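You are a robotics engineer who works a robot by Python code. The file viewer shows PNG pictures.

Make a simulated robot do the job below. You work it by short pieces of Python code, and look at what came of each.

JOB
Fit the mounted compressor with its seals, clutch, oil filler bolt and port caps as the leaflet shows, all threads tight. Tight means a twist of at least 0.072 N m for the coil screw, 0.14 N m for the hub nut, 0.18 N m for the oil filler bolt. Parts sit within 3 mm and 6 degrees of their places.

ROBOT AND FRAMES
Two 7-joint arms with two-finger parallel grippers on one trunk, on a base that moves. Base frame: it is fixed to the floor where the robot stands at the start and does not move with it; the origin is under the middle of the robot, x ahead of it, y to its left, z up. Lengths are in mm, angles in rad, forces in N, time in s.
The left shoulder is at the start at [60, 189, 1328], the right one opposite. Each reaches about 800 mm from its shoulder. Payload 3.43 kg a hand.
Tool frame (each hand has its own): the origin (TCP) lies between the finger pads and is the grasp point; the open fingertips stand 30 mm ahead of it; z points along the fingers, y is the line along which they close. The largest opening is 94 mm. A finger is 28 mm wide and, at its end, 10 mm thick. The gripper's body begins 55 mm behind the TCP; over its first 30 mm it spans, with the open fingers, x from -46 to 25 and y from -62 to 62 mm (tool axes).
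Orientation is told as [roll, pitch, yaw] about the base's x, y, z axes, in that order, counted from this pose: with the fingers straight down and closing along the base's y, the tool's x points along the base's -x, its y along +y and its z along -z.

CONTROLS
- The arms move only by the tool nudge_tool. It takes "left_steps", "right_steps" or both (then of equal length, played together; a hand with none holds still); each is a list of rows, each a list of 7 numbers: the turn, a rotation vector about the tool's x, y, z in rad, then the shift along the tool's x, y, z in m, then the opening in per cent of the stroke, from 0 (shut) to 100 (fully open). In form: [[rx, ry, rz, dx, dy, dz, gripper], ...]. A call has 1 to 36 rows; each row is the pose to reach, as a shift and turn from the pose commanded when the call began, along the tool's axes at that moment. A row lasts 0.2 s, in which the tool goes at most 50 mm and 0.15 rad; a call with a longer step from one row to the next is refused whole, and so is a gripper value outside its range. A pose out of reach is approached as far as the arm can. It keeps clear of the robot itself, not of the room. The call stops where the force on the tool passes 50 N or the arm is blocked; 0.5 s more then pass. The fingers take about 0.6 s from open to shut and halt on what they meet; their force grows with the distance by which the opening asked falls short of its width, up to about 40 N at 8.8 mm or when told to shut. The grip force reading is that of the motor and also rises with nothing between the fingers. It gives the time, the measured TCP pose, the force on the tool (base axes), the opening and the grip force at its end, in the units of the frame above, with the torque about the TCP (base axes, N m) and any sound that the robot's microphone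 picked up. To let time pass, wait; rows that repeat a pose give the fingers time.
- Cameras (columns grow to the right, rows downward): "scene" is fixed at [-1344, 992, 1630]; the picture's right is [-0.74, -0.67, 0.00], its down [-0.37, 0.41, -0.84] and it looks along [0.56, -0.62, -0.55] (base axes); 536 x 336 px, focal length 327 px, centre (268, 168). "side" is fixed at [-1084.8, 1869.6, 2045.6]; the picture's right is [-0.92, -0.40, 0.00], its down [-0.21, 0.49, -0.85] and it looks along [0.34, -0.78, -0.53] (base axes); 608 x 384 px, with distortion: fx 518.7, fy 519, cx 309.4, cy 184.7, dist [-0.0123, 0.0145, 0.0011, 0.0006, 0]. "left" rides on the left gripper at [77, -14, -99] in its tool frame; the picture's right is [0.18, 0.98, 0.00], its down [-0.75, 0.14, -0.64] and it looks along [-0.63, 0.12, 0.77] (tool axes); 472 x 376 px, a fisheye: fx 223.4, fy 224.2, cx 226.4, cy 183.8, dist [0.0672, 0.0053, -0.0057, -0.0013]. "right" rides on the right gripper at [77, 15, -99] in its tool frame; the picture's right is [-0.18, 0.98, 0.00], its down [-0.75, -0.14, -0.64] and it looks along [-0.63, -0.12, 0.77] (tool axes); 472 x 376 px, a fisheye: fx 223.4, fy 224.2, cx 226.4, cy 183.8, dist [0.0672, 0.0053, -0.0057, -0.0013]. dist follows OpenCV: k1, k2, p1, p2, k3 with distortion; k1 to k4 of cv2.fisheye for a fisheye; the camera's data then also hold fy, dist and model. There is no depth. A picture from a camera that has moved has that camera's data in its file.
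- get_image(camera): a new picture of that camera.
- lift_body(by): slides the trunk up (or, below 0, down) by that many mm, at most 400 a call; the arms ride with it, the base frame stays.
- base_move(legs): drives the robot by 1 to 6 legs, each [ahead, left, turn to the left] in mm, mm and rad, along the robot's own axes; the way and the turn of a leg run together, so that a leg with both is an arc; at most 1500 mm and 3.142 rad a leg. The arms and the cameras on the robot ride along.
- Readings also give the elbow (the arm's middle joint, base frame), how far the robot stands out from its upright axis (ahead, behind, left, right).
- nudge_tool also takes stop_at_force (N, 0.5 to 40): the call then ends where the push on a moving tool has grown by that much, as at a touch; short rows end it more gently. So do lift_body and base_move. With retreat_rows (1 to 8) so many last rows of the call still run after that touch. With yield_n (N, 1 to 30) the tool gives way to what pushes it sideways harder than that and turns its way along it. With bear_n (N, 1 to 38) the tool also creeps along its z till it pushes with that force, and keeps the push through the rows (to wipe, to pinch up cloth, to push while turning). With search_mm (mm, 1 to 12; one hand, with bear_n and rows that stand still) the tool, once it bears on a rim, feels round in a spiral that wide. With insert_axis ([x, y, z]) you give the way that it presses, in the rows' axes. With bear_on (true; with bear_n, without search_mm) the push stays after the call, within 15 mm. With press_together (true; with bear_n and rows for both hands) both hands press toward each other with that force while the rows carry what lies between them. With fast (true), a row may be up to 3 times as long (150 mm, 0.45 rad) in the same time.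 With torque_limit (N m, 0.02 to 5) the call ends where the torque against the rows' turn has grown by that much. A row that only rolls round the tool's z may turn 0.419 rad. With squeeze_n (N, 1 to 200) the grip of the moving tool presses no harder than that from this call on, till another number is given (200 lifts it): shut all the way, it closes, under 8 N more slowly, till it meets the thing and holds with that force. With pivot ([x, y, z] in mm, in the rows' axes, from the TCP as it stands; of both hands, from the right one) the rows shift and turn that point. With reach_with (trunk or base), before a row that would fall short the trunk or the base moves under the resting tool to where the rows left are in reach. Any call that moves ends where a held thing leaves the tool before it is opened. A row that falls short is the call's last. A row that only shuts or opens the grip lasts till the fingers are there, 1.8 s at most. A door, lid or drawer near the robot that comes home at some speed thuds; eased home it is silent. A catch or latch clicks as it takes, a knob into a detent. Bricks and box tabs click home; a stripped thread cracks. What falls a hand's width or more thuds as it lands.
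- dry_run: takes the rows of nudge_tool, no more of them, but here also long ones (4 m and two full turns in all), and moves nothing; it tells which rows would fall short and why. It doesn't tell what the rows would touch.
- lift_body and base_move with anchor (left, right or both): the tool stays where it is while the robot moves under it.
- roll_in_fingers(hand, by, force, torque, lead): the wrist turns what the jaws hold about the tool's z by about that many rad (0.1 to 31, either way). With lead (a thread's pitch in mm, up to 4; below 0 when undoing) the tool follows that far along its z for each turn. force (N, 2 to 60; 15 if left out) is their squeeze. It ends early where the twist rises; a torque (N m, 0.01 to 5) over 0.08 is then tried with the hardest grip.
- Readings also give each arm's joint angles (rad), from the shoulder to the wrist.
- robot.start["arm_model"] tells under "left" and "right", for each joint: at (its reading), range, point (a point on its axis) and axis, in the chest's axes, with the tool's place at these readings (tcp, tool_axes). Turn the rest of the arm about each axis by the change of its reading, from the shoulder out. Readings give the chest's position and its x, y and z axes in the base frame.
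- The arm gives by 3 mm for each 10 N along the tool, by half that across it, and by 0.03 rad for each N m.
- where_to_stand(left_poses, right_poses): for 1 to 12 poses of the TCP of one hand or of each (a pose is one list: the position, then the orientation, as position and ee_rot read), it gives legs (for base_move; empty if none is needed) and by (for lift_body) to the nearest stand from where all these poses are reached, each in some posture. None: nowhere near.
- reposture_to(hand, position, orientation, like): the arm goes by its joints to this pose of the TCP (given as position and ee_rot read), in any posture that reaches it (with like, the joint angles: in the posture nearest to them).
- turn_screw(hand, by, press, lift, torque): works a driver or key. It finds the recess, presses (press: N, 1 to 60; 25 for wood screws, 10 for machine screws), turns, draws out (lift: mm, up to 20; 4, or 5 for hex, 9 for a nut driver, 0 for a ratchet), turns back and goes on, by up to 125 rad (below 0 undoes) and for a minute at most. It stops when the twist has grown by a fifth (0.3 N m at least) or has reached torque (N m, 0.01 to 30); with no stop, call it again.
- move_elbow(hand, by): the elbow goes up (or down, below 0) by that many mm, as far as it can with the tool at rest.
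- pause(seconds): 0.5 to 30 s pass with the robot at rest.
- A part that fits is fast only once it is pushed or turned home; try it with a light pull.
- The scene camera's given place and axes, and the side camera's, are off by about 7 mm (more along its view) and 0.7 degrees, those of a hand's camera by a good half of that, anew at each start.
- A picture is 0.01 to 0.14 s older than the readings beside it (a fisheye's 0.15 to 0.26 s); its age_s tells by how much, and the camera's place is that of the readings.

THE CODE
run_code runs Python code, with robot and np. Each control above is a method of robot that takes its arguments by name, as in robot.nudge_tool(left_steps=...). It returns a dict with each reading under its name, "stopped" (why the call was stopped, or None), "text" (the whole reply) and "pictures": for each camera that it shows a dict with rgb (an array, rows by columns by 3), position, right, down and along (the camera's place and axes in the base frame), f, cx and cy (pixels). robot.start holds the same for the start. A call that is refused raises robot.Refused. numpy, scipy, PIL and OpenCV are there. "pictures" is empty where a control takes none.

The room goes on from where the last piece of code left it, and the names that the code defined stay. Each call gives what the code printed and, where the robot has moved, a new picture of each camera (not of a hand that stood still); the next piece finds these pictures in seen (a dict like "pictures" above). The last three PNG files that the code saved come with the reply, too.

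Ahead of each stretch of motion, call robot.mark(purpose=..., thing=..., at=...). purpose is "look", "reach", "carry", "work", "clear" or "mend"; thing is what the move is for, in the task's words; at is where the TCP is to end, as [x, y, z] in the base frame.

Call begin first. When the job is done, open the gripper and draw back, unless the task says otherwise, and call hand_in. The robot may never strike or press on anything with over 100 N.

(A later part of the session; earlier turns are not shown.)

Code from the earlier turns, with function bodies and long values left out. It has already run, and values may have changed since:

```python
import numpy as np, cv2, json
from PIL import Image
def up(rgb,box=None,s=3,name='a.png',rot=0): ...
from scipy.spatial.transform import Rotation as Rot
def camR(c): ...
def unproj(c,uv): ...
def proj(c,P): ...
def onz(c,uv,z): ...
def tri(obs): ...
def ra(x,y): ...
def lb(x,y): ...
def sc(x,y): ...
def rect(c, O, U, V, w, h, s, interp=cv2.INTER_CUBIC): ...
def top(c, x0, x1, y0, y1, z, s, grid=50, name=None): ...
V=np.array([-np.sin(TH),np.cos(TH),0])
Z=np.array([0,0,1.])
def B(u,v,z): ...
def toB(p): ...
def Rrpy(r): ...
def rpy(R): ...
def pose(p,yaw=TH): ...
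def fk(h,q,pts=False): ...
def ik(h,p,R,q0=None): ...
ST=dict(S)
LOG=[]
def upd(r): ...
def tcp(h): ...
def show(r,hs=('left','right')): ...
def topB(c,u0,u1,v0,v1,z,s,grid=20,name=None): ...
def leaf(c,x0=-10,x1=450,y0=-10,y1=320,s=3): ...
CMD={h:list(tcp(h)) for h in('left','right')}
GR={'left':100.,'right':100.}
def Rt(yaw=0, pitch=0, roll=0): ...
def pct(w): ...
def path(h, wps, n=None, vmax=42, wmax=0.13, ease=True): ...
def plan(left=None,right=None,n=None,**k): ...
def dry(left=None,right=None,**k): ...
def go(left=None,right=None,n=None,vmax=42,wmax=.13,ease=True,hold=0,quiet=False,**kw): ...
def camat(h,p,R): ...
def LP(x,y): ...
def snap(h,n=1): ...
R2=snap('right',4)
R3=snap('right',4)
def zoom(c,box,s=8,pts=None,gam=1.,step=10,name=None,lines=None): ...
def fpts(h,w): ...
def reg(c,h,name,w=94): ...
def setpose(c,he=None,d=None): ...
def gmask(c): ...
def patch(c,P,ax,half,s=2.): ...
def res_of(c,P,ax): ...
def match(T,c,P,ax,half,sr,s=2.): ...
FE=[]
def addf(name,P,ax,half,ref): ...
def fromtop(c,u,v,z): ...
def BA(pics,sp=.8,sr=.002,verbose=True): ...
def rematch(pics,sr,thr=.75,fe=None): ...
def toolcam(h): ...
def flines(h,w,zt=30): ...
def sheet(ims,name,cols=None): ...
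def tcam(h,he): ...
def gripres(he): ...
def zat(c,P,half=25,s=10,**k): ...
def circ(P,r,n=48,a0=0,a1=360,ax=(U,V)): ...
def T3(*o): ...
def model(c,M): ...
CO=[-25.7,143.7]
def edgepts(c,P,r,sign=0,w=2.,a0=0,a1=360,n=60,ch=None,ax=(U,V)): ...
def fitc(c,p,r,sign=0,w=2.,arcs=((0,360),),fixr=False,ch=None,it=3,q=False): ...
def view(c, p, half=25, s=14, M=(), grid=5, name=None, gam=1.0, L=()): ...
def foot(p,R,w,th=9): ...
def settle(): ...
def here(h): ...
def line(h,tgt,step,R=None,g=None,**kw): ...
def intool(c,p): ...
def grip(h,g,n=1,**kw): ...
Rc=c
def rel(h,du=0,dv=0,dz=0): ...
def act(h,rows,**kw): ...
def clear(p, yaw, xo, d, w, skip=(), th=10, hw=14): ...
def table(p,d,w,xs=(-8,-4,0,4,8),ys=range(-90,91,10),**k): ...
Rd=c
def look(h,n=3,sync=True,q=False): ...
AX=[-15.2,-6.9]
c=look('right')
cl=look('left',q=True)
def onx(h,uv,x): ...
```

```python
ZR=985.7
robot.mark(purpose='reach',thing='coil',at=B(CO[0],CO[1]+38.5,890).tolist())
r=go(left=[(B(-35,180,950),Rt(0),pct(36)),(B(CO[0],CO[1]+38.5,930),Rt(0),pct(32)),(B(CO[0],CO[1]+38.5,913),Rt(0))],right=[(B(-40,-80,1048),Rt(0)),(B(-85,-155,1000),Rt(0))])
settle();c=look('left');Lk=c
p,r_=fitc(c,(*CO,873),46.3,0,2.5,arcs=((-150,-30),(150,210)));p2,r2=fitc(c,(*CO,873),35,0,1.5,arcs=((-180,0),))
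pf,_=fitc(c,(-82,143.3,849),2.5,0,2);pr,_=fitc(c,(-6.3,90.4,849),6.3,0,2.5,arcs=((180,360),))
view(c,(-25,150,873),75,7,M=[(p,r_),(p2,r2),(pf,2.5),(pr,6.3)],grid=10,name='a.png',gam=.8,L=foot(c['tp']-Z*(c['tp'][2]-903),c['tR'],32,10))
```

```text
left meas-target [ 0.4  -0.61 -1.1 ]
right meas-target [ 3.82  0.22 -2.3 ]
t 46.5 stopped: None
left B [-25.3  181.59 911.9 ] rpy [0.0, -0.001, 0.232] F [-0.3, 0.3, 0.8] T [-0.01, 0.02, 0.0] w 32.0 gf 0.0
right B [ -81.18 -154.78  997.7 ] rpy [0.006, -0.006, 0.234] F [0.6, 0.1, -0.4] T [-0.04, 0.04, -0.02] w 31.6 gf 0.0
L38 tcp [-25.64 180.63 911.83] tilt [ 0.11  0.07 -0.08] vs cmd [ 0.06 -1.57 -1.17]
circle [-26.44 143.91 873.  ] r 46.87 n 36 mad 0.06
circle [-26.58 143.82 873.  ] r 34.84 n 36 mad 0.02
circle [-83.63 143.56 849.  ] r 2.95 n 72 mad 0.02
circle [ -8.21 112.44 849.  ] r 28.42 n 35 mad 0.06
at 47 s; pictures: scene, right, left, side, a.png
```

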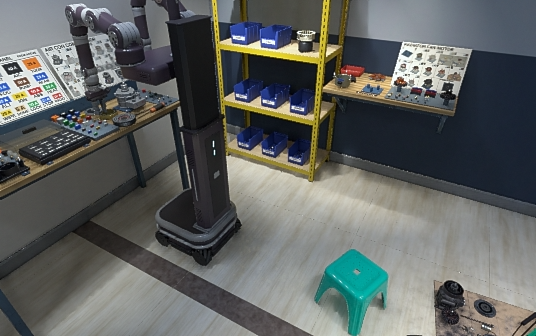

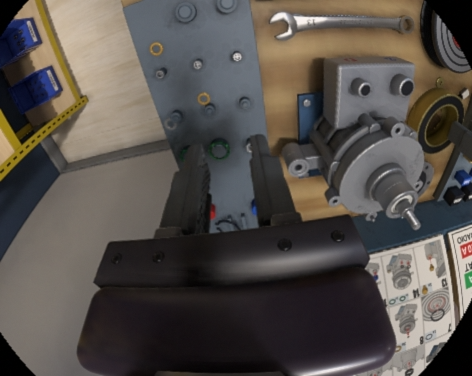

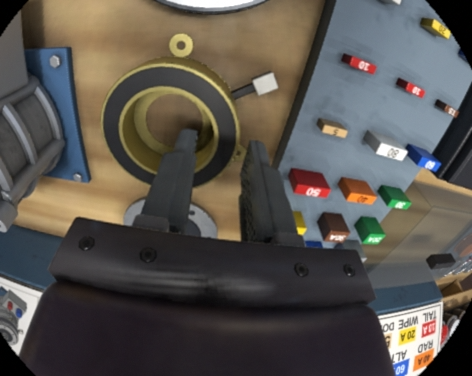

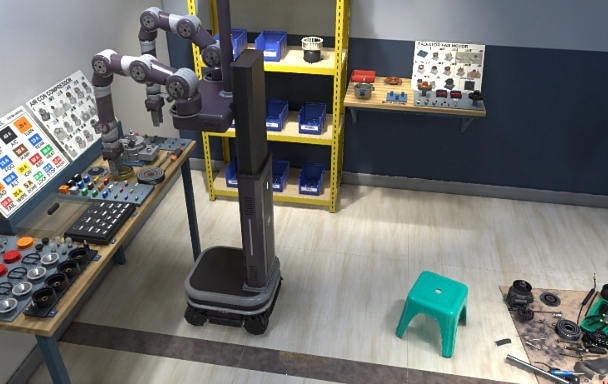

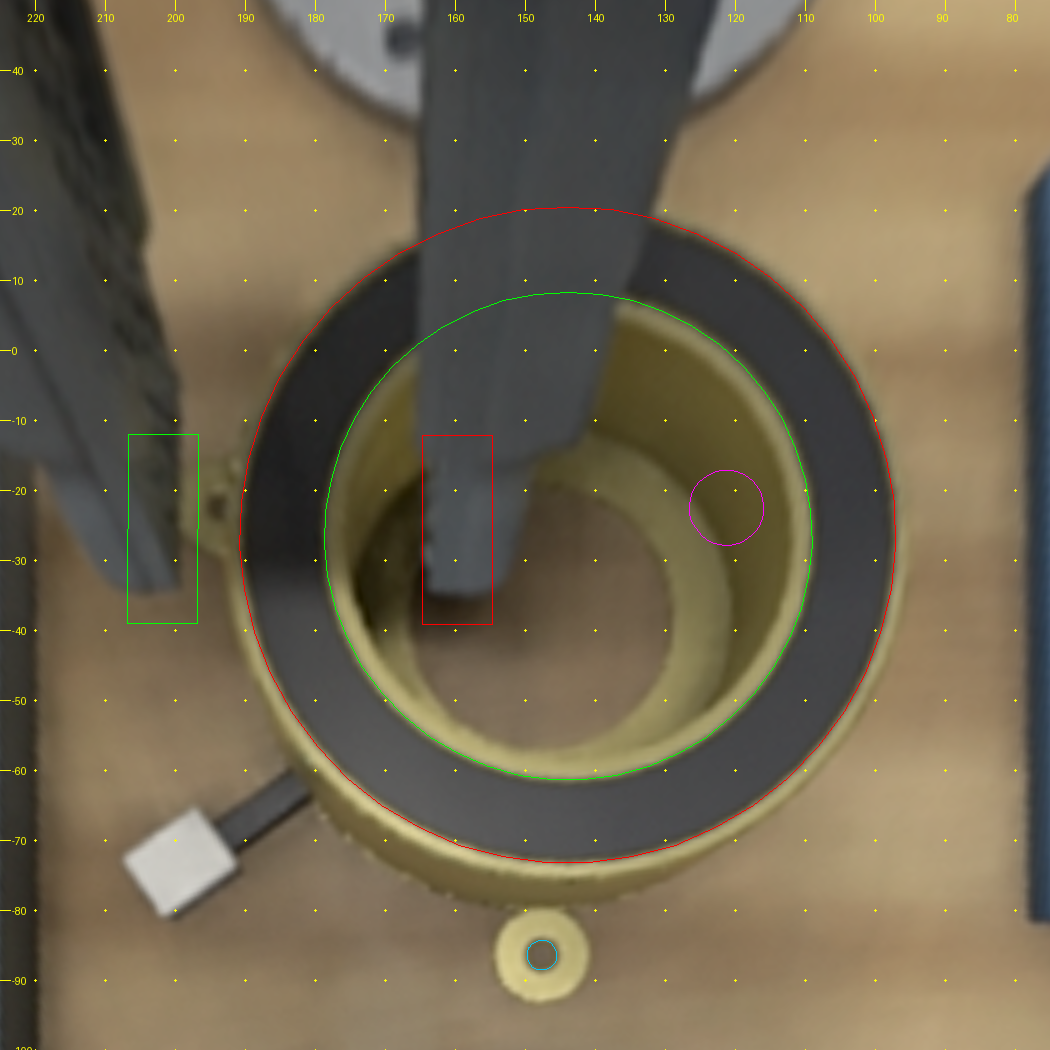

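```python
r=go(left=[(B(-26.5,182.8,903),Rt(0)),(B(-26.5,182.8,890),Rt(0))],n=4,ease=False,stop_at_force=4)
r=grip('left',0,squeeze_n=200)
c=look('left')
p2,r2=fitc(c,(-26.5,143.8,873),34.8,0,1.5,arcs=((-200,-20),));pf,_=fitc(c,(-83.6,143.5,849),2.95,0,2)
COT=intool(c,p2);TABT=intool(c,pf);print(COT,TABT)
if ST['left_grip_width']>12:
    robot.mark(purpose='carry',thing='coil',at=B(AX[0],AX[1]+39.3,990).tolist())
    r=go(left=[(rel('left',0,0,40),Rt(0))],n=3)
    settle();c=look('left');print(ST['left_ft_force'],ST['left_torque'])
    t=toB(c['tp']+c['tR']@COT);p3,_=fitc(c,t,34.8,0,1.5,arcs=((-200,-20),));t2=toB(c['tp']+c['tR']@TABT);p4,_=fitc(c,t2,2.95,0,2)
    print(intool(c,p3),intool(c,p4))
```

```text
left meas-target [0.97 1.31 1.  ]
t 48.4 stopped: None
left B [-25.53 184.11 891.  ] rpy [0.0, -0.001, 0.232] F [0.4, 0.1, -0.3] T [0.01, 0.02, -0.02] w 32.0 gf 0.0
t 49.0 stopped: None
left B [-25.9 184.3 891.1] rpy [0.0, 0.001, 0.231] F [0.0, 0.3, 0.0] T [0.13, -0.04, -0.06] w 19.1 gf 39.6
L39 tcp [-27.11 183.53 891.1 ] tilt [-0.08  0.14 -0.15] vs cmd [-0.61  0.73  1.1 ]
circle [-25.58 143.66 873.  ] r 35.21 n 36 mad 0.03
circle [-83.4  142.95 849.  ] r 3.05 n 72 mad 0.01
[ -1.68 -39.84  18.15] [ 56.08 -40.66  42.29]
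left meas-target [0.04 1.46 1.4 ]
t 49.9 stopped: None
left B [-27.07 184.99 932.5 ] rpy [0.004, 0.002, 0.234] F [-0.3, -1.0, -5.5] T [0.16, 0.07, -0.02] w 19.1 gf 40.0
L40 tcp [-27.62 182.85 930.05] tilt [ 0.03 -0.03 -0.  ] vs cmd [-0.51 -0.67 -1.05]
[0.7, 0.0, -5.2] [0.21, 0.03, -0.02]
circle [-25.83 143.11 911.88] r 35.28 n 36 mad 0.06
circle [-83.58 141.97 887.71] r 3.04 n 72 mad 0.00
[ -1.78 -39.75  18.15] [ 55.98 -40.91  42.29]
at 50 s; pictures: scene, left, side
```

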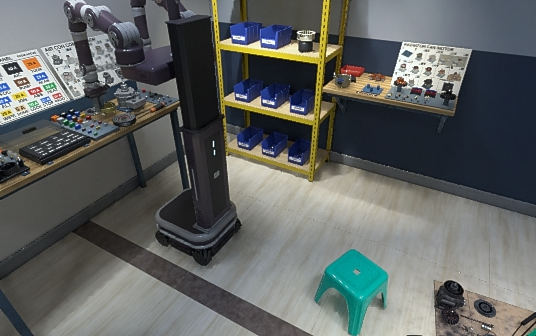

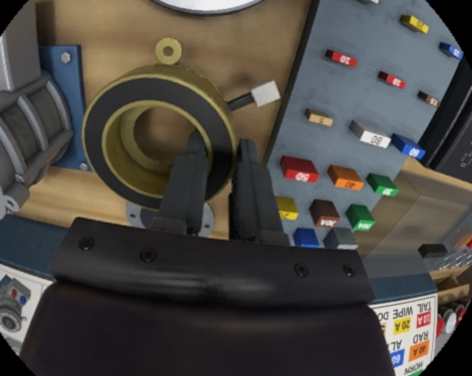

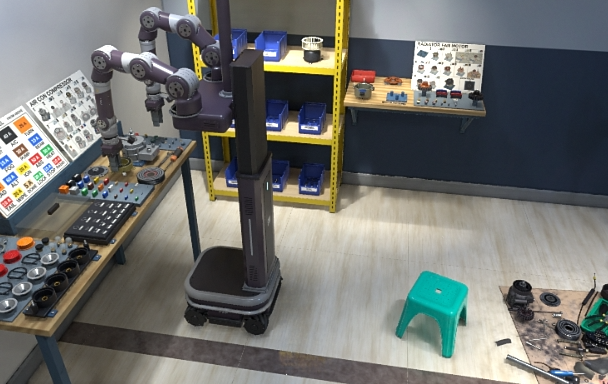

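```python
Rk=Rt(-0.7);COT=np.array([-1.0,-39.8,0])
pk=B(*AX,0)-Rk@COT
r=go(left=[(B(-25,175,1010),Rk),(B(-19,110,1068),Rk),(pk+Z*1068+V*8,Rk),(pk+Z*1048,Rk),(pk+Z*1020,Rk)],vmax=36)
settle();c=look('left');cr=look('right',q=True,sync=False)
pn,rn=fitc(c,(*AX,ZR),16.5,0,2.5,arcs=((150,290),),fixr=True)
t=toB(c['tp']+c['tR']@[-1.7,-39.8,18.15]);p3,_=fitc(c,t,35.2,0,1.5,arcs=((-200,-20),));t2=toB(c['tp']+c['tR']@TABT);p4,_=fitc(c,t2,2.95,0,2)
print('coil axis',toB(c['tp']+c['tR']@(COT+[0,0,44])))
zoom(c,(70,10,290,230),4,gam=.8,name='a.png',lines=model(c,[(pn,16.5),(p3,35.2),((-71.7,-7.5,947.5),3)]))
zat(cr,B(*AX,965),75,6,gam=.7,name='b.png')
```

```text
left meas-target [4.88 2.12 0.8 ]
t 52.7 stopped: None
left B [ -10.83   35.03 1020.8 ] rpy [-0.002, 0.0, 0.219] F [0.5, 0.8, -4.6] T [0.2, 0.03, -0.03] w 19.2 gf 40.4
L41 tcp [ -11.05   34.33 1020.47] tilt [-0.02  0.02 -0.67] vs cmd [4.66 1.42 0.47]
circle [-15.23  -6.02 985.7 ] r 16.50 n 28 mad 0.11
circle [  -9.75   -5.56 1002.33] r 35.17 n 36 mad 0.01
circle [-67.38  -5.89 978.21] r 2.99 n 72 mad 0.06
coil axis [-10.53  -5.49 976.48]
at 53 s; pictures: scene, left, side, a.png, b.png
```

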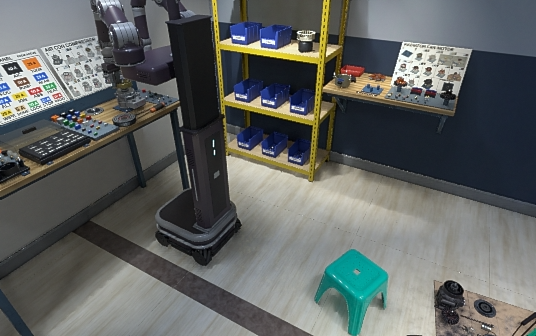

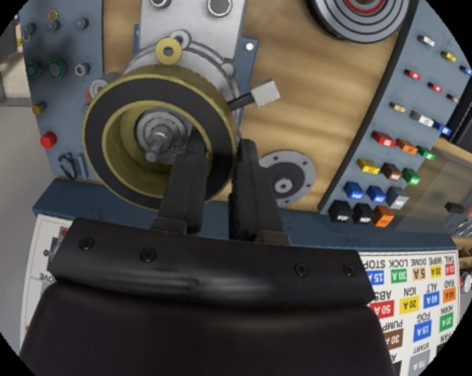

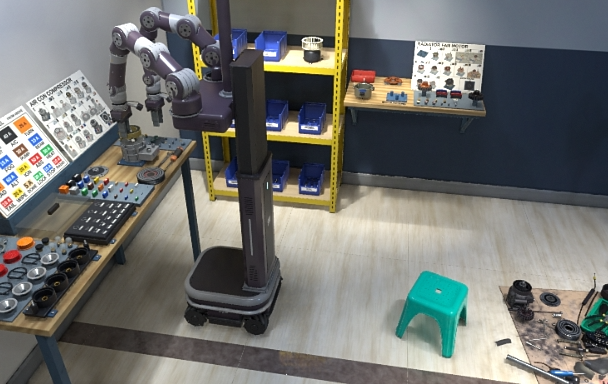

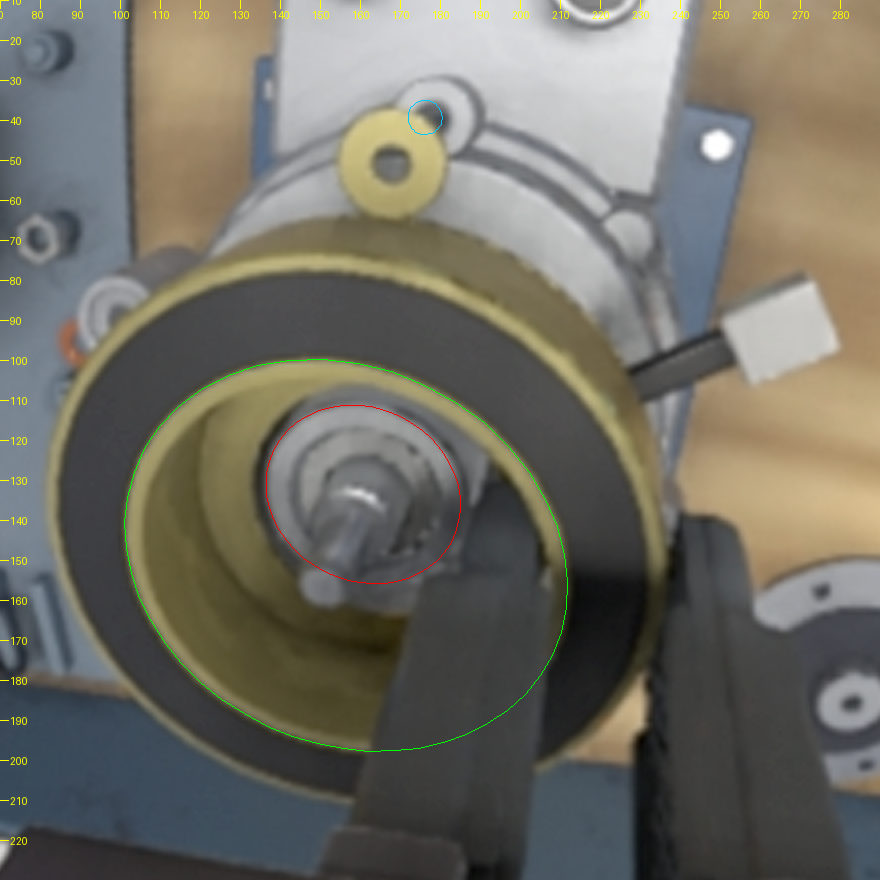

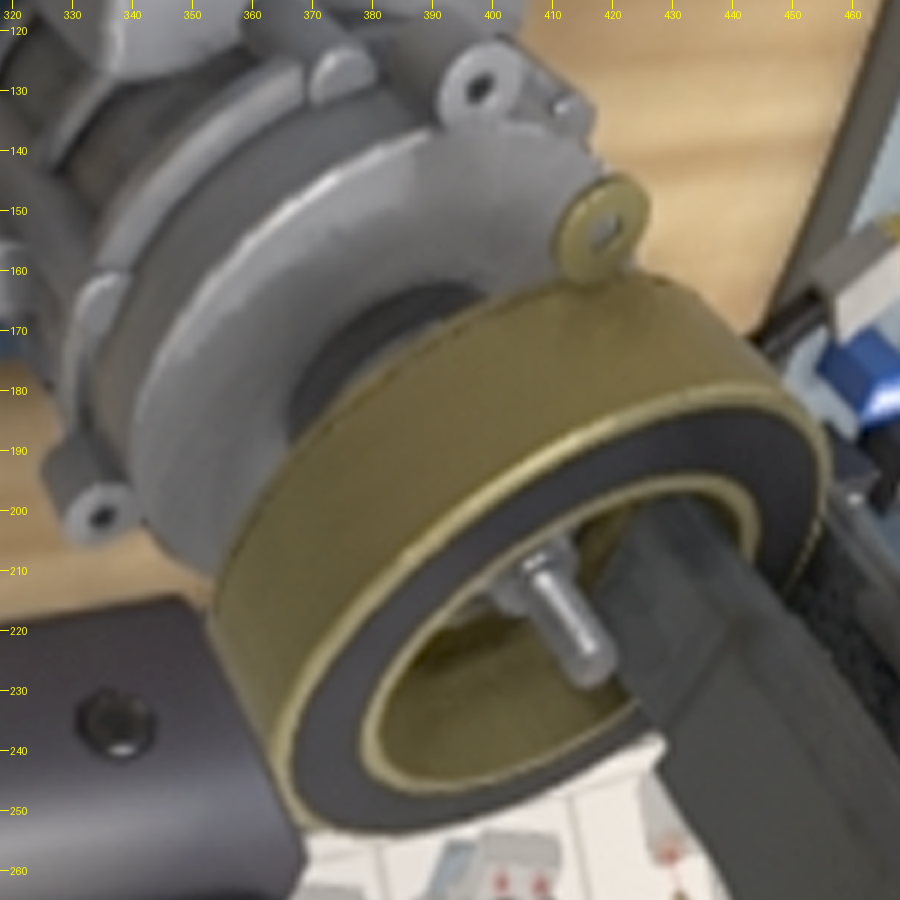

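```python
r=go(left=[(rel('left',-1.8,0,-3),Rk),(rel('left',-1.8,0,-15),Rk)],n=5,ease=False,stop_at_force=3)
settle();c=look('left');cr=look('right',q=True,sync=False)
pn,rn=fitc(c,(*AX,ZR),16.5,0,2.5,arcs=((150,290),),fixr=True)
print('coil axis',toB(c['tp']+c['tR']@(COT+[0,0,44])),'tab',toB(c['tp']+c['tR']@TABT))
zoom(c,(110,20,230,180),6,gam=.8,name='a.png',lines=model(c,[(pn,16.5),((-71.7,-7.5,947.5),3)]))
zat(cr,B(*AX,960),70,6,gam=.7,name='b.png')
```

```text
left meas-target [-2.   -0.2  -0.87]
t 54.7 stopped: None
left B [ -14.85   34.13 1004.6 ] rpy [-0.002, 0.0, 0.219] F [0.3, 0.6, -5.9] T [0.22, 0.06, -0.02] w 19.2 gf 39.6
L43 tcp [ -16.81   33.19 1004.47] tilt [-0.07  0.01 -0.7 ] vs cmd [-3.96 -1.13 -1.  ]
circle [-16.72  -6.74 985.7 ] r 16.50 n 28 mad 0.08
coil axis [-16.3   -6.67 960.52] tab [-73.39  -6.83 962.24]
at 55 s; pictures: scene, left, side, a.png, b.png
```

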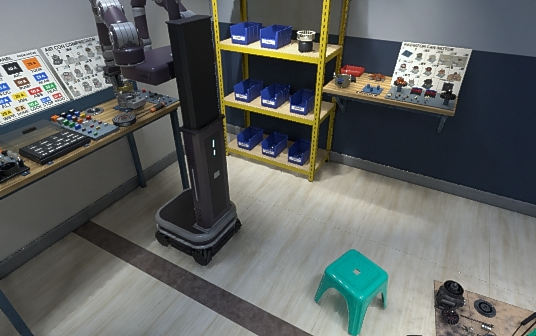

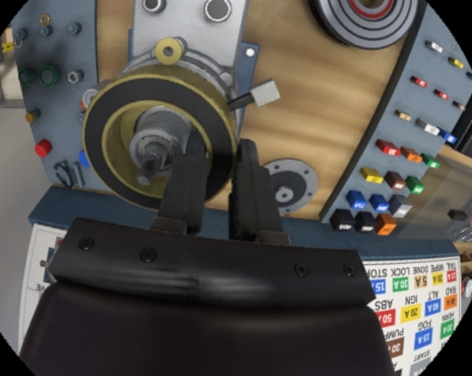

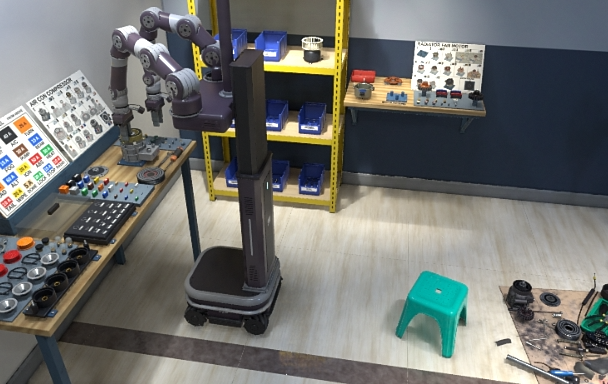

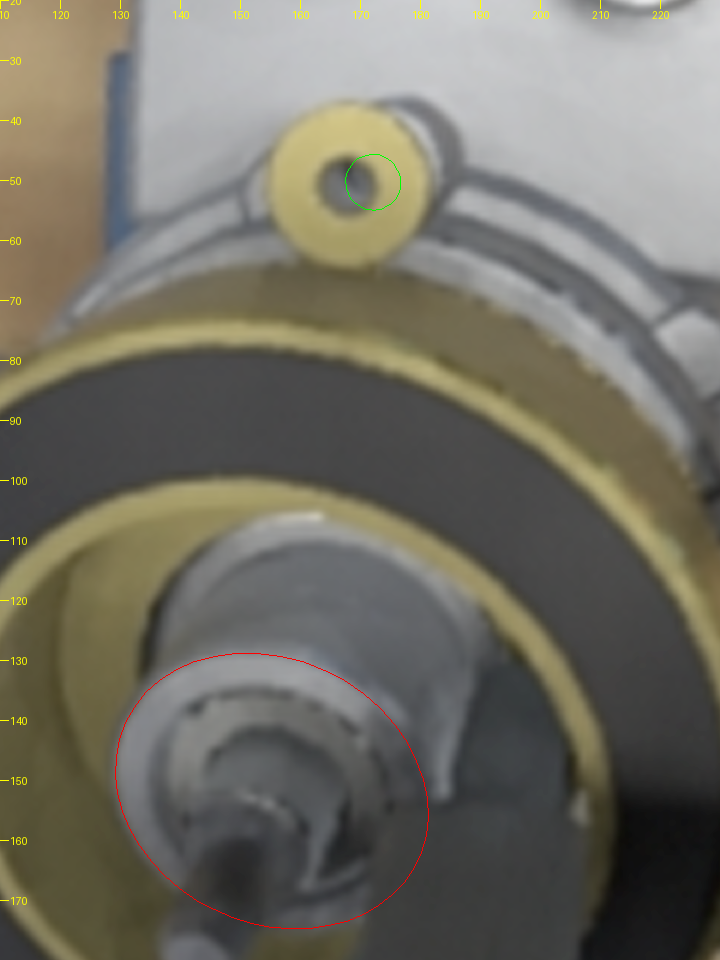

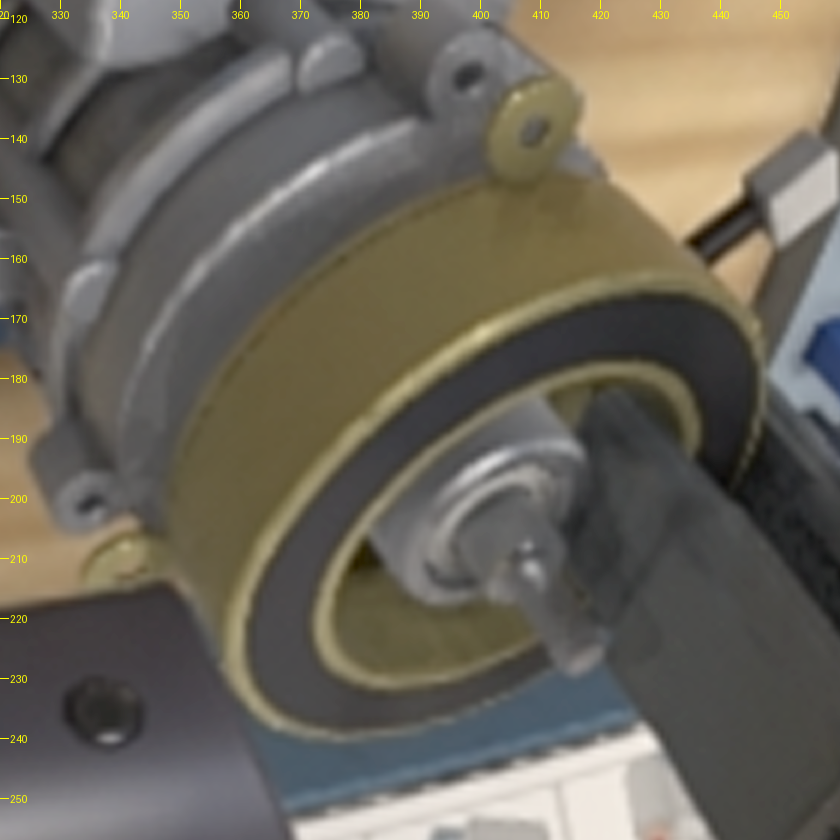

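```python
print(toB(onz(cr,[(397.8,129.5),(334.8,200.7)],947.5)),toB(onz(cr,[(409,138.3),(340.7,210)],962.3)))
r=line('left',rel('left',-.2,-.1,-17),2.0,stop_at_force=7)
settle();show(ST,['left']);c=look('left');cr=look('right',q=True,sync=False)
zoom(c,(110,20,230,180),5,gam=.8,name='a.png')
zat(cr,B(*AX,955),70,6,gam=.7,name='b.png')
```

```text
[[-71.91  -7.98 947.5 ]
 [  4.65 -60.66 947.5 ]] [[-71.45  -6.2  962.3 ]
 [  3.08 -60.   962.3 ]]
t 57.8 stopped: stopped in row 9 (left hand): the force on the tool changed by as much as was asked; the commanded pose now lies on the row's line, as far along as the tool got
left B [-16.39  35.01 990.3 ] rpy [-0.002, 0.0, 0.219] F [1.8, -0.5, -2.5] T [0.14, 0.1, 0.06] w 19.2 gf 39.6
t 58.3 stopped: None
left B [-16.39  35.01 990.3 ] rpy [-0.002, 0.002, 0.221] F [0.7, -1.0, -4.0] T [0.1, 0.09, 0.03] w 19.2 gf 39.8
L45 tcp [-15.02  34.44 991.14] tilt [-0.2   0.16 -0.62] vs cmd [ 1.36 -0.57  0.84]
at 58 s; pictures: scene, left, side, a.png, b.png
```

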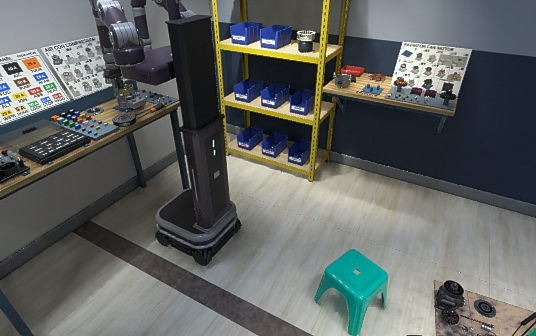

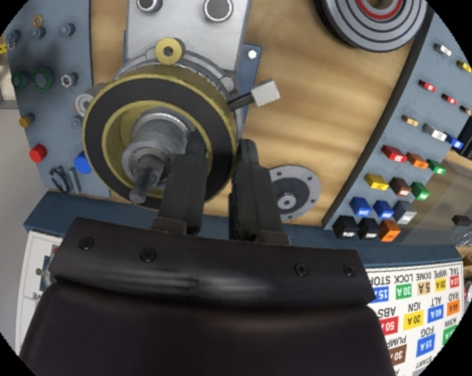

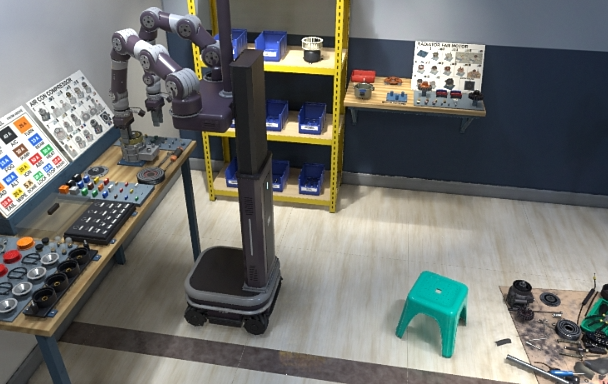

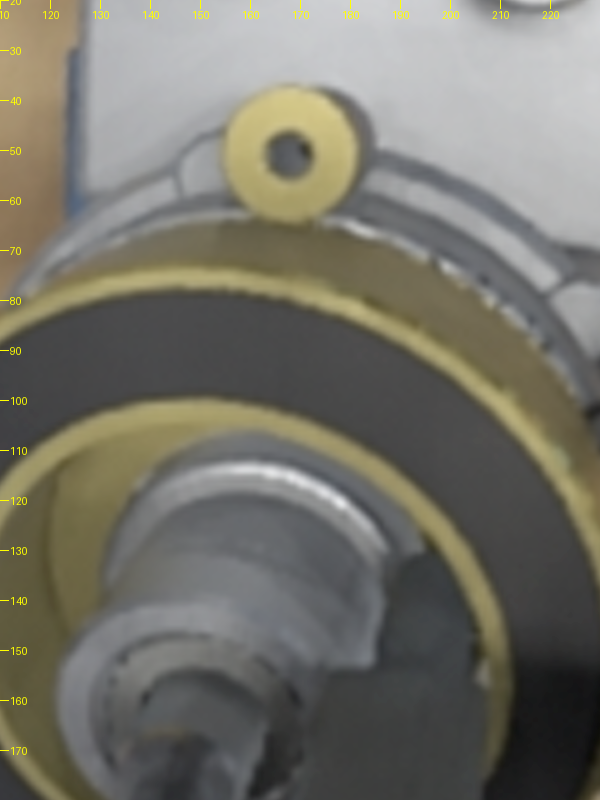

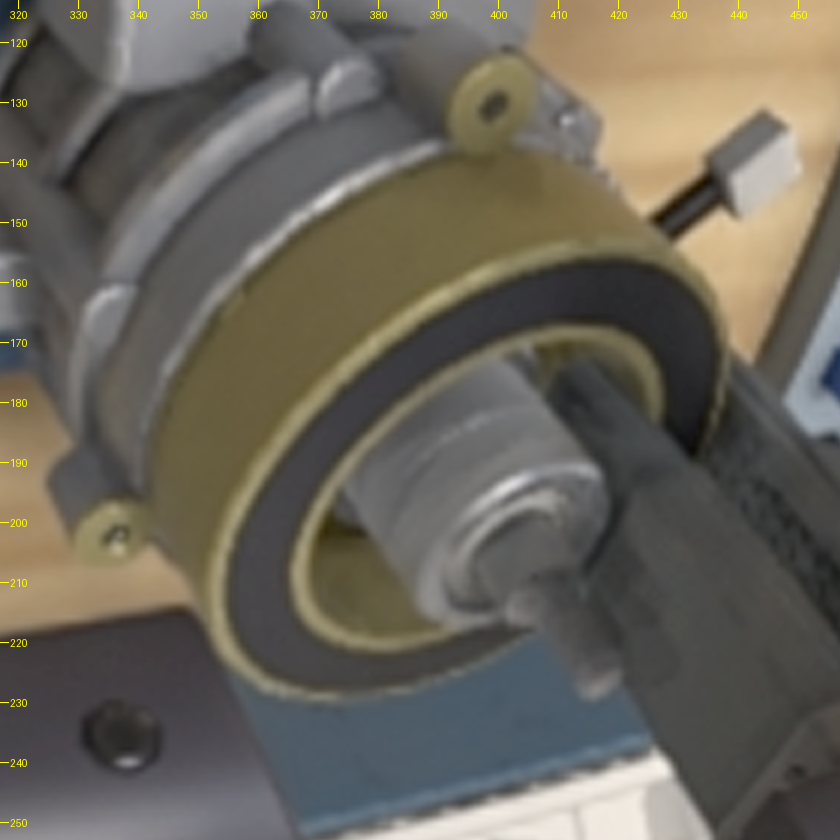

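```python
robot.mark(purpose='work',thing='coil',at=CMD['left'][0].tolist())
r=act('left',[[0,0,0,0,0,0,0]]*4,bear_n=12)
robot.mark(purpose='clear',thing='coil',at=B(-105,150,1010).tolist())
r=act('left',[[0,0,0,0,0,0,pct(23.5)],[0,0,0,0,0,-.006,pct(23.5)],[0,0,0,0,0,-.02,pct(23.5)],[0,0,0,0,0,-.04,pct(23.5)]])
SCREWS=[(-129.5,-137.3),(-129.5,-177.3),(-129.5,-217.3)]
robot.mark(purpose='reach',thing='coil screw',at=B(SCREWS[0][0]-9,SCREWS[0][1],895).tolist())
r=go(left=[(B(-25,60,1045),Rt(0),60),(B(-105,150,1010),Rt(0),100)],right=[(B(-135,-139,940),Rt(0),pct(22)),(B(-138.5,-137.3,918),Rt(0),pct(20))])
r=line('right',B(-138.5,-137.3,906),4)
settle();c=look('right');Rs=c;cl=look('left',q=True)
zoom(c,(150,100,290,190),8,gam=.7,name='a.png')
zat(cl,B(*AX,955),75,6,gam=.7,name='b.png')
```

```text
t 59.3 stopped: None
left B [-16.41  34.91 990.2 ] rpy [-0.003, 0.0, 0.219] F [0.0, -0.1, 7.2] T [0.07, 0.31, 0.0] w 19.2 gf 40.4
t 61.6 stopped: None
left B [ -17.65   34.9  1028.2 ] rpy [-0.002, 0.002, 0.219] F [0.5, -0.4, 0.5] T [0.0, 0.02, 0.0] w 23.5 gf 0.0
left meas-target [-0.18  3.62  1.6 ]
right meas-target [ 4.35  2.34 -5.8 ]
t 64.0 stopped: None
left B [-105.18  153.62 1011.6 ] rpy [0.0, -0.006, 0.237] F [-0.5, -0.2, -0.3] T [-0.04, 0.01, -0.03] w 93.7 gf 0.1
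right B [-134.15 -134.96  912.2 ] rpy [0.006, -0.009, 0.236] F [0.5, -0.4, -1.0] T [0.06, -0.01, 0.02] w 20.9 gf 0.1
right meas-target [0.24 0.13 4.1 ]
t 64.7 stopped: None
right B [-138.26 -137.17  910.1 ] rpy [0.006, -0.009, 0.235] F [-0.3, -0.9, -0.6] T [-0.06, -0.01, -0.01] w 20.9 gf 0.2
R47 tcp [-138.46 -137.95  909.73] tilt [ 0.35 -0.39  0.1 ] vs cmd [ 0.04 -0.65  3.73]
at 65 s; pictures: scene, right, left, side, a.png, b.png
```

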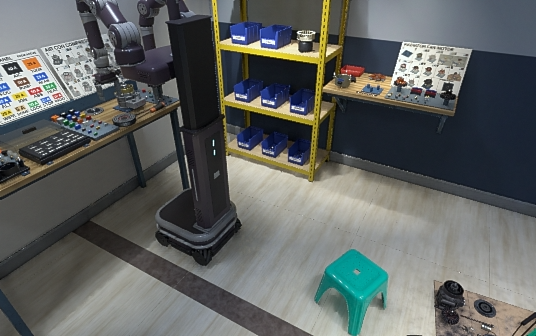

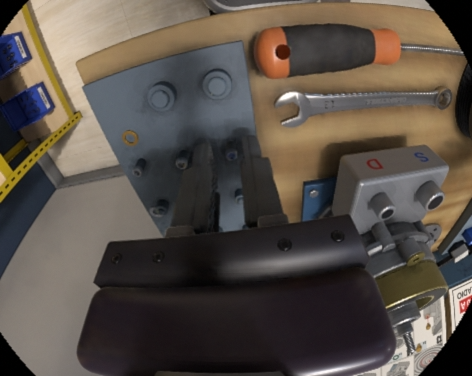

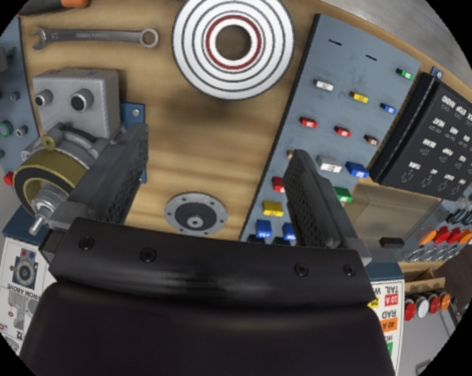

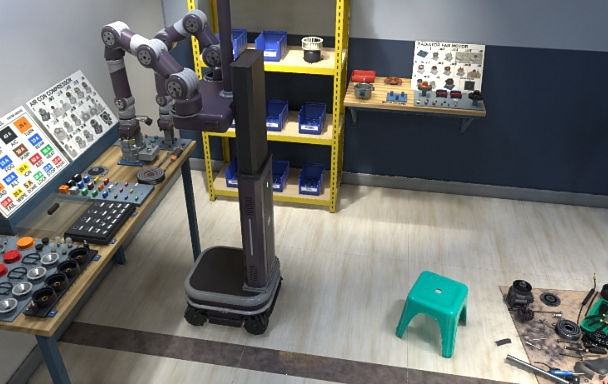

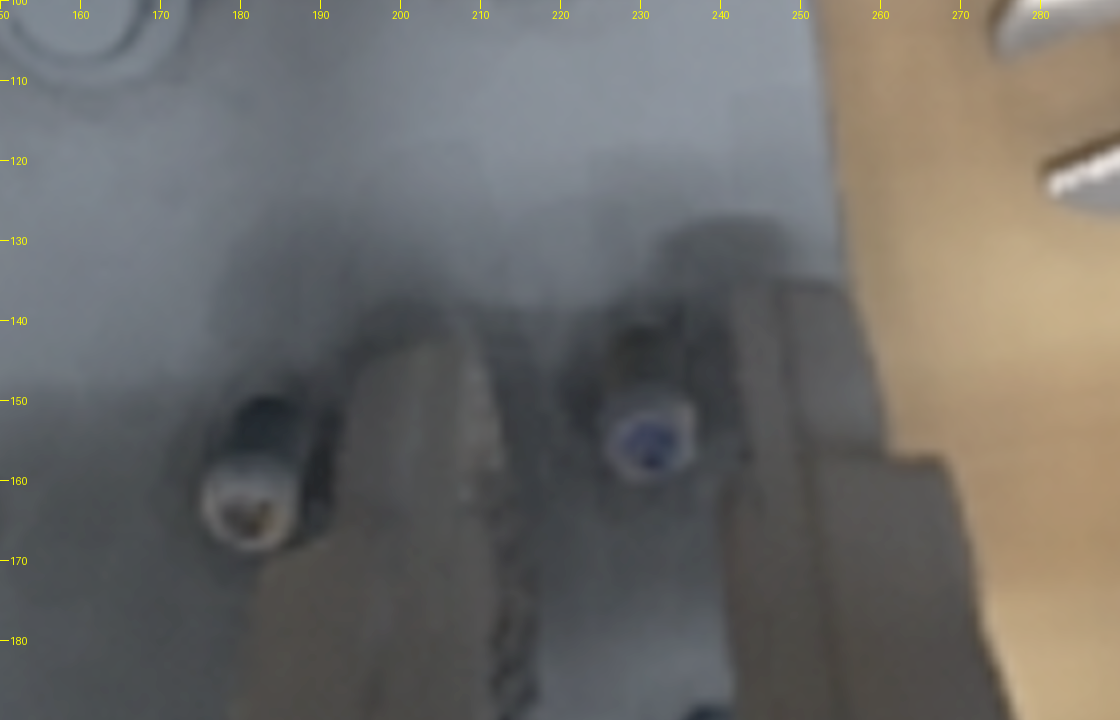

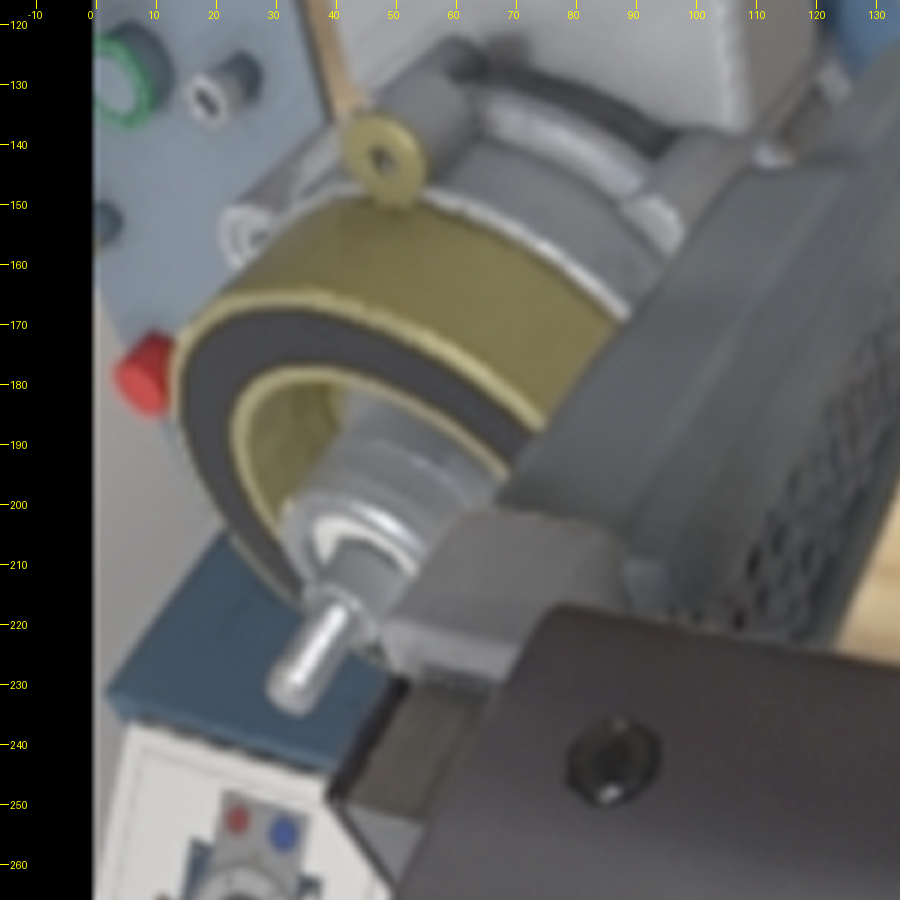

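```python
for r in LOG[-9:]: print(r['time'],r['chest position'],r['right_joint angles'],toB(r['right_position']))
print(ST['chest position'],ST['right_joint angles'],toB(ST['right_position']))
print(T3((Rs,(231.3,155.3)),(R3,FE[7]['uv0'])),FE[7]['name'],T3((Rs,(181,164)),(R3,FE[8]['uv0'])))
M=[((u,v,z),r) for u,v in SCREWS for z,r in((855,4),(865,4.2),(868.5,3.5))]
sheet([zoom(Rs,(215,130,250,170),16,gam=.6,lines=model(Rs,M[:3])),zoom(Rs,(165,137,200,177),16,gam=.6,lines=model(Rs,M[3:6])),zoom(Rs,(122,148,157,188),16,gam=.6,lines=model(Rs,M[6:]))],'a.png')
sheet([zat(Rd,B(-129.5,-217.3,862),16,18,gam=.6),zat(Rc,B(-129.5,-137.3,862),16,18,gam=.6),zat(cr,B(-129.5,-217.3,862),16,18,gam=.6)],'b.png')
```

```text
48.4 [87.8, 126.8, 1327.1] [-0.058, 0.75, 0.428, 1.916, 0.129, 0.04, -0.082] [ -80.97 -154.72  997.7 ]
49.9 [86.7, 128.8, 1328.3] [-0.058, 0.75, 0.428, 1.916, 0.129, 0.04, -0.082] [ -80.99 -154.82  997.7 ]
52.7 [88.4, 127.4, 1326.8] [-0.058, 0.749, 0.429, 1.916, 0.131, 0.038, -0.084] [ -81.01 -155.33  997.7 ]
54.7 [88.5, 127.5, 1326.8] [-0.058, 0.75, 0.429, 1.916, 0.131, 0.04, -0.084] [ -80.63 -155.93  996.4 ]
57.8 [88.6, 127.4, 1326.7] [-0.058, 0.749, 0.429, 1.916, 0.131, 0.04, -0.084] [ -80.68 -156.13  996.4 ]
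59.3 [86.3, 127.1, 1327.5] [-0.058, 0.752, 0.428, 1.915, 0.129, 0.04, -0.084] [ -80.97 -156.06  997.6 ]
61.6 [87.4, 127.7, 1327.6] [-0.058, 0.75, 0.428, 1.916, 0.131, 0.04, -0.084] [ -80.58 -156.15  997.6 ]
64.0 [86.9, 126.9, 1328.0] [-0.143, 0.524, 1.328, 1.26, 0.201, 0.017, -0.07] [-134.15 -134.96  912.2 ]
64.7 [86.9, 126.8, 1328.0] [-0.138, 0.511, 1.372, 1.23, 0.204, 0.017, -0.079] [-138.26 -137.17  910.1 ]
[86.9, 126.9, 1328.0] [-0.138, 0.513, 1.37, 1.232, 0.204, 0.017, -0.079] [-138.14 -137.1   910.2 ]
(array([-130.65, -137.18,  868.14]), [0.17, 0.17]) screw1 (array([-130.49, -177.41,  869.03]), [0.23, 0.23])
at 65 s; pictures: a.png, b.png
```

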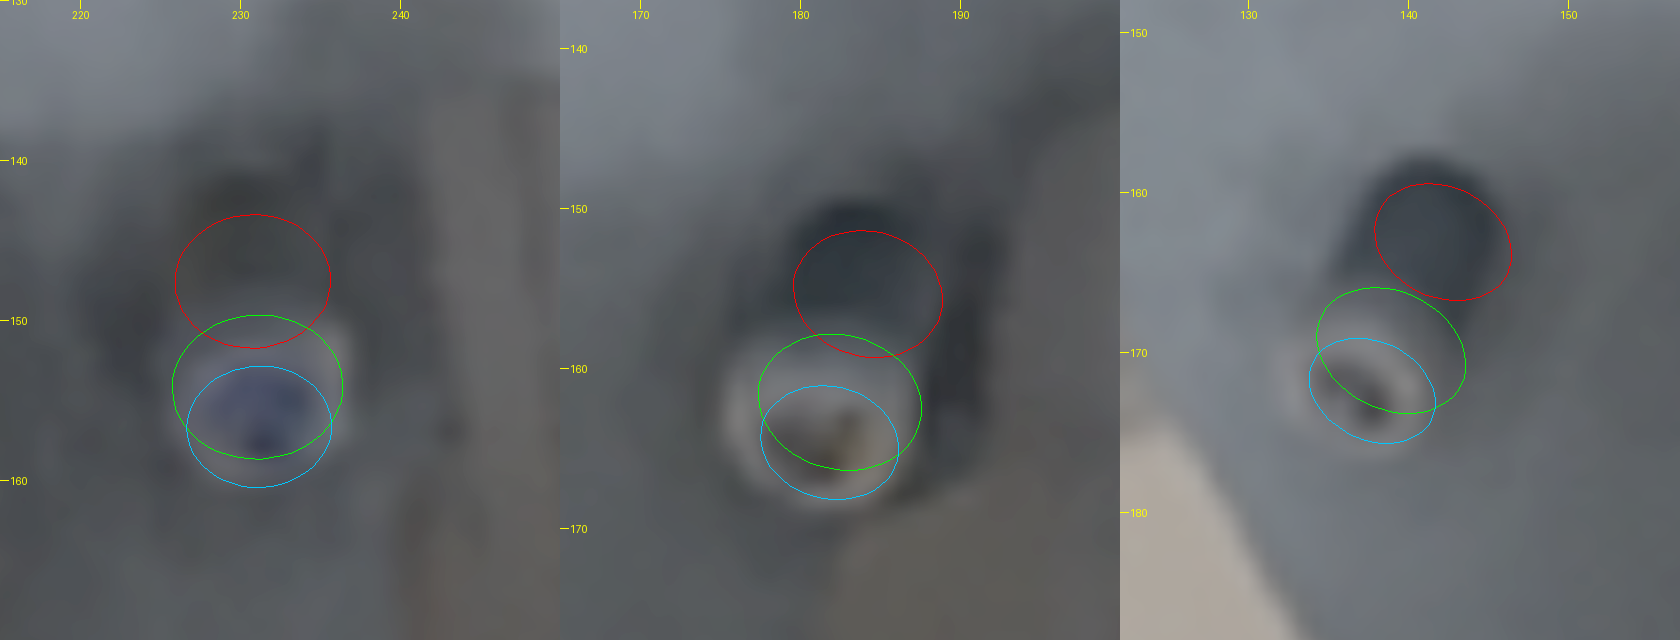

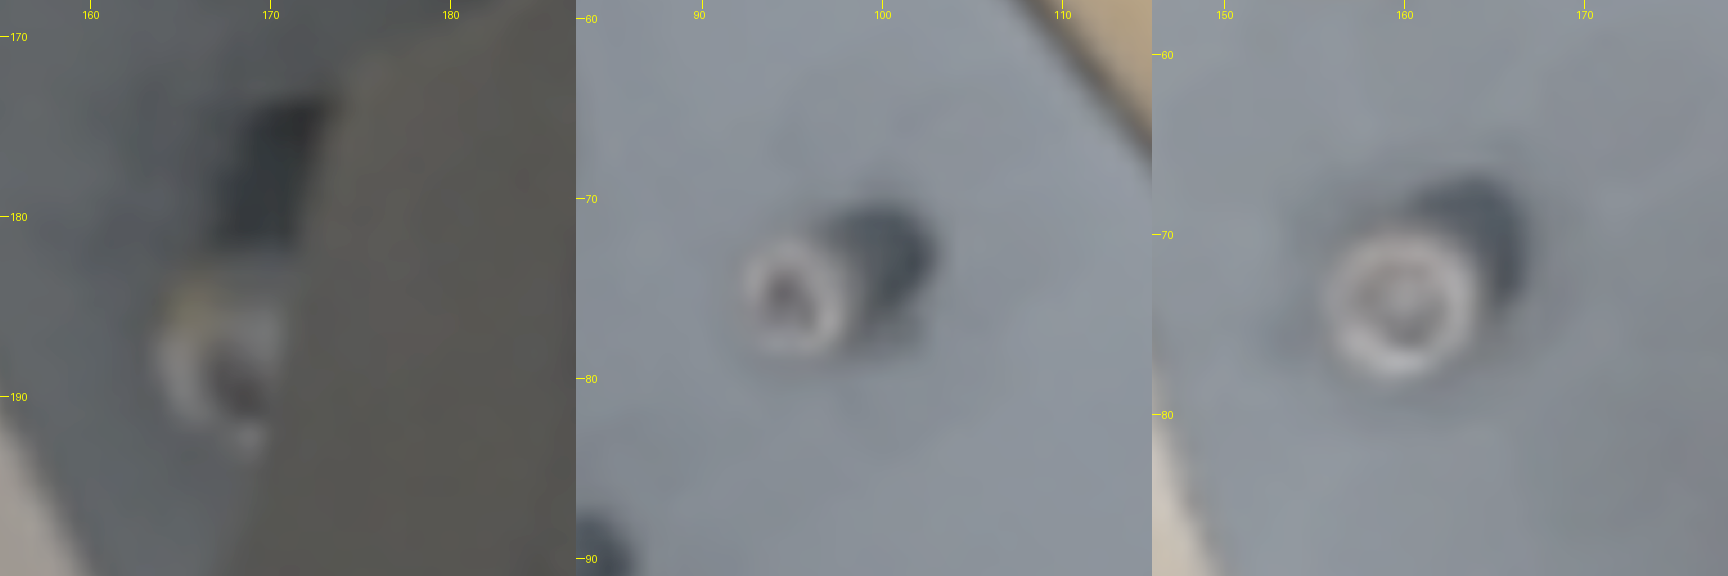

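```python
def act(h,rows,**kw):
    R0_=CMD[h][1]@Rot.from_rotvec(rows[-1][:3]).as_matrix()
    r=upd(robot.nudge_tool(**{h+'_steps':[list(map(float,x)) for x in rows]},**kw));GR[h]=rows[-1][6];p,R=tcp(h)
    dR=Rot.from_matrix(R@R0_.T).as_rotvec();g=1. if np.linalg.norm(dR)>.025 else .4
    CMD[h]=[p,Rot.from_rotvec(g*dR).as_matrix()@R0_];show(r,[h]);LOG.append(r);extra(r);return r
def extra(r):
    std={'time','trunk travel left (down, up)','robot x, y, heading','stands out','chest position','chest axes'}
    for l in r['text'].split('\n'):
        k=l.split(':')[0]
        if k not in std and not k.startswith(('left_','right_','left joints','right joints','stopped in')): print('  >',l)
r=go(right=[(rel('right',-.8,.7,-3),Rt(0),pct(17)),(rel('right',-.8,.7,-14.5),Rt(0))],n=5,ease=False,stop_at_force=3)
settle();c=look('right')
p,_=fitc(c,(-130.6,-137.2,867.5),4.1,-1,1.5,fixr=True);print(intool(c,p))
zoom(c,(200,135,260,190),14,gam=.6,name='a.png',lines=model(c,[(p,4.1)])+flines('right',ST['right_grip_width']+1,29.5))
```

```text
right meas-target [-0.01 -0.71  0.47]
t 66.6 stopped: None
right B [-139.27 -137.96  895.7 ] rpy [0.0, 0.002, 0.236] F [-0.6, -0.2, -0.8] T [0.04, -0.02, 0.03] w 17.9 gf 0.1
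R49 tcp [-140.07 -139.3   894.87] tilt [0.04 0.02 0.17] vs cmd [-0.81 -2.05 -0.36]
circle [-129.42 -137.63  867.5 ] r 4.10 n 61 mad 0.10
[-10.66   1.63  27.37]
at 67 s; pictures: scene, right, side, a.png
```

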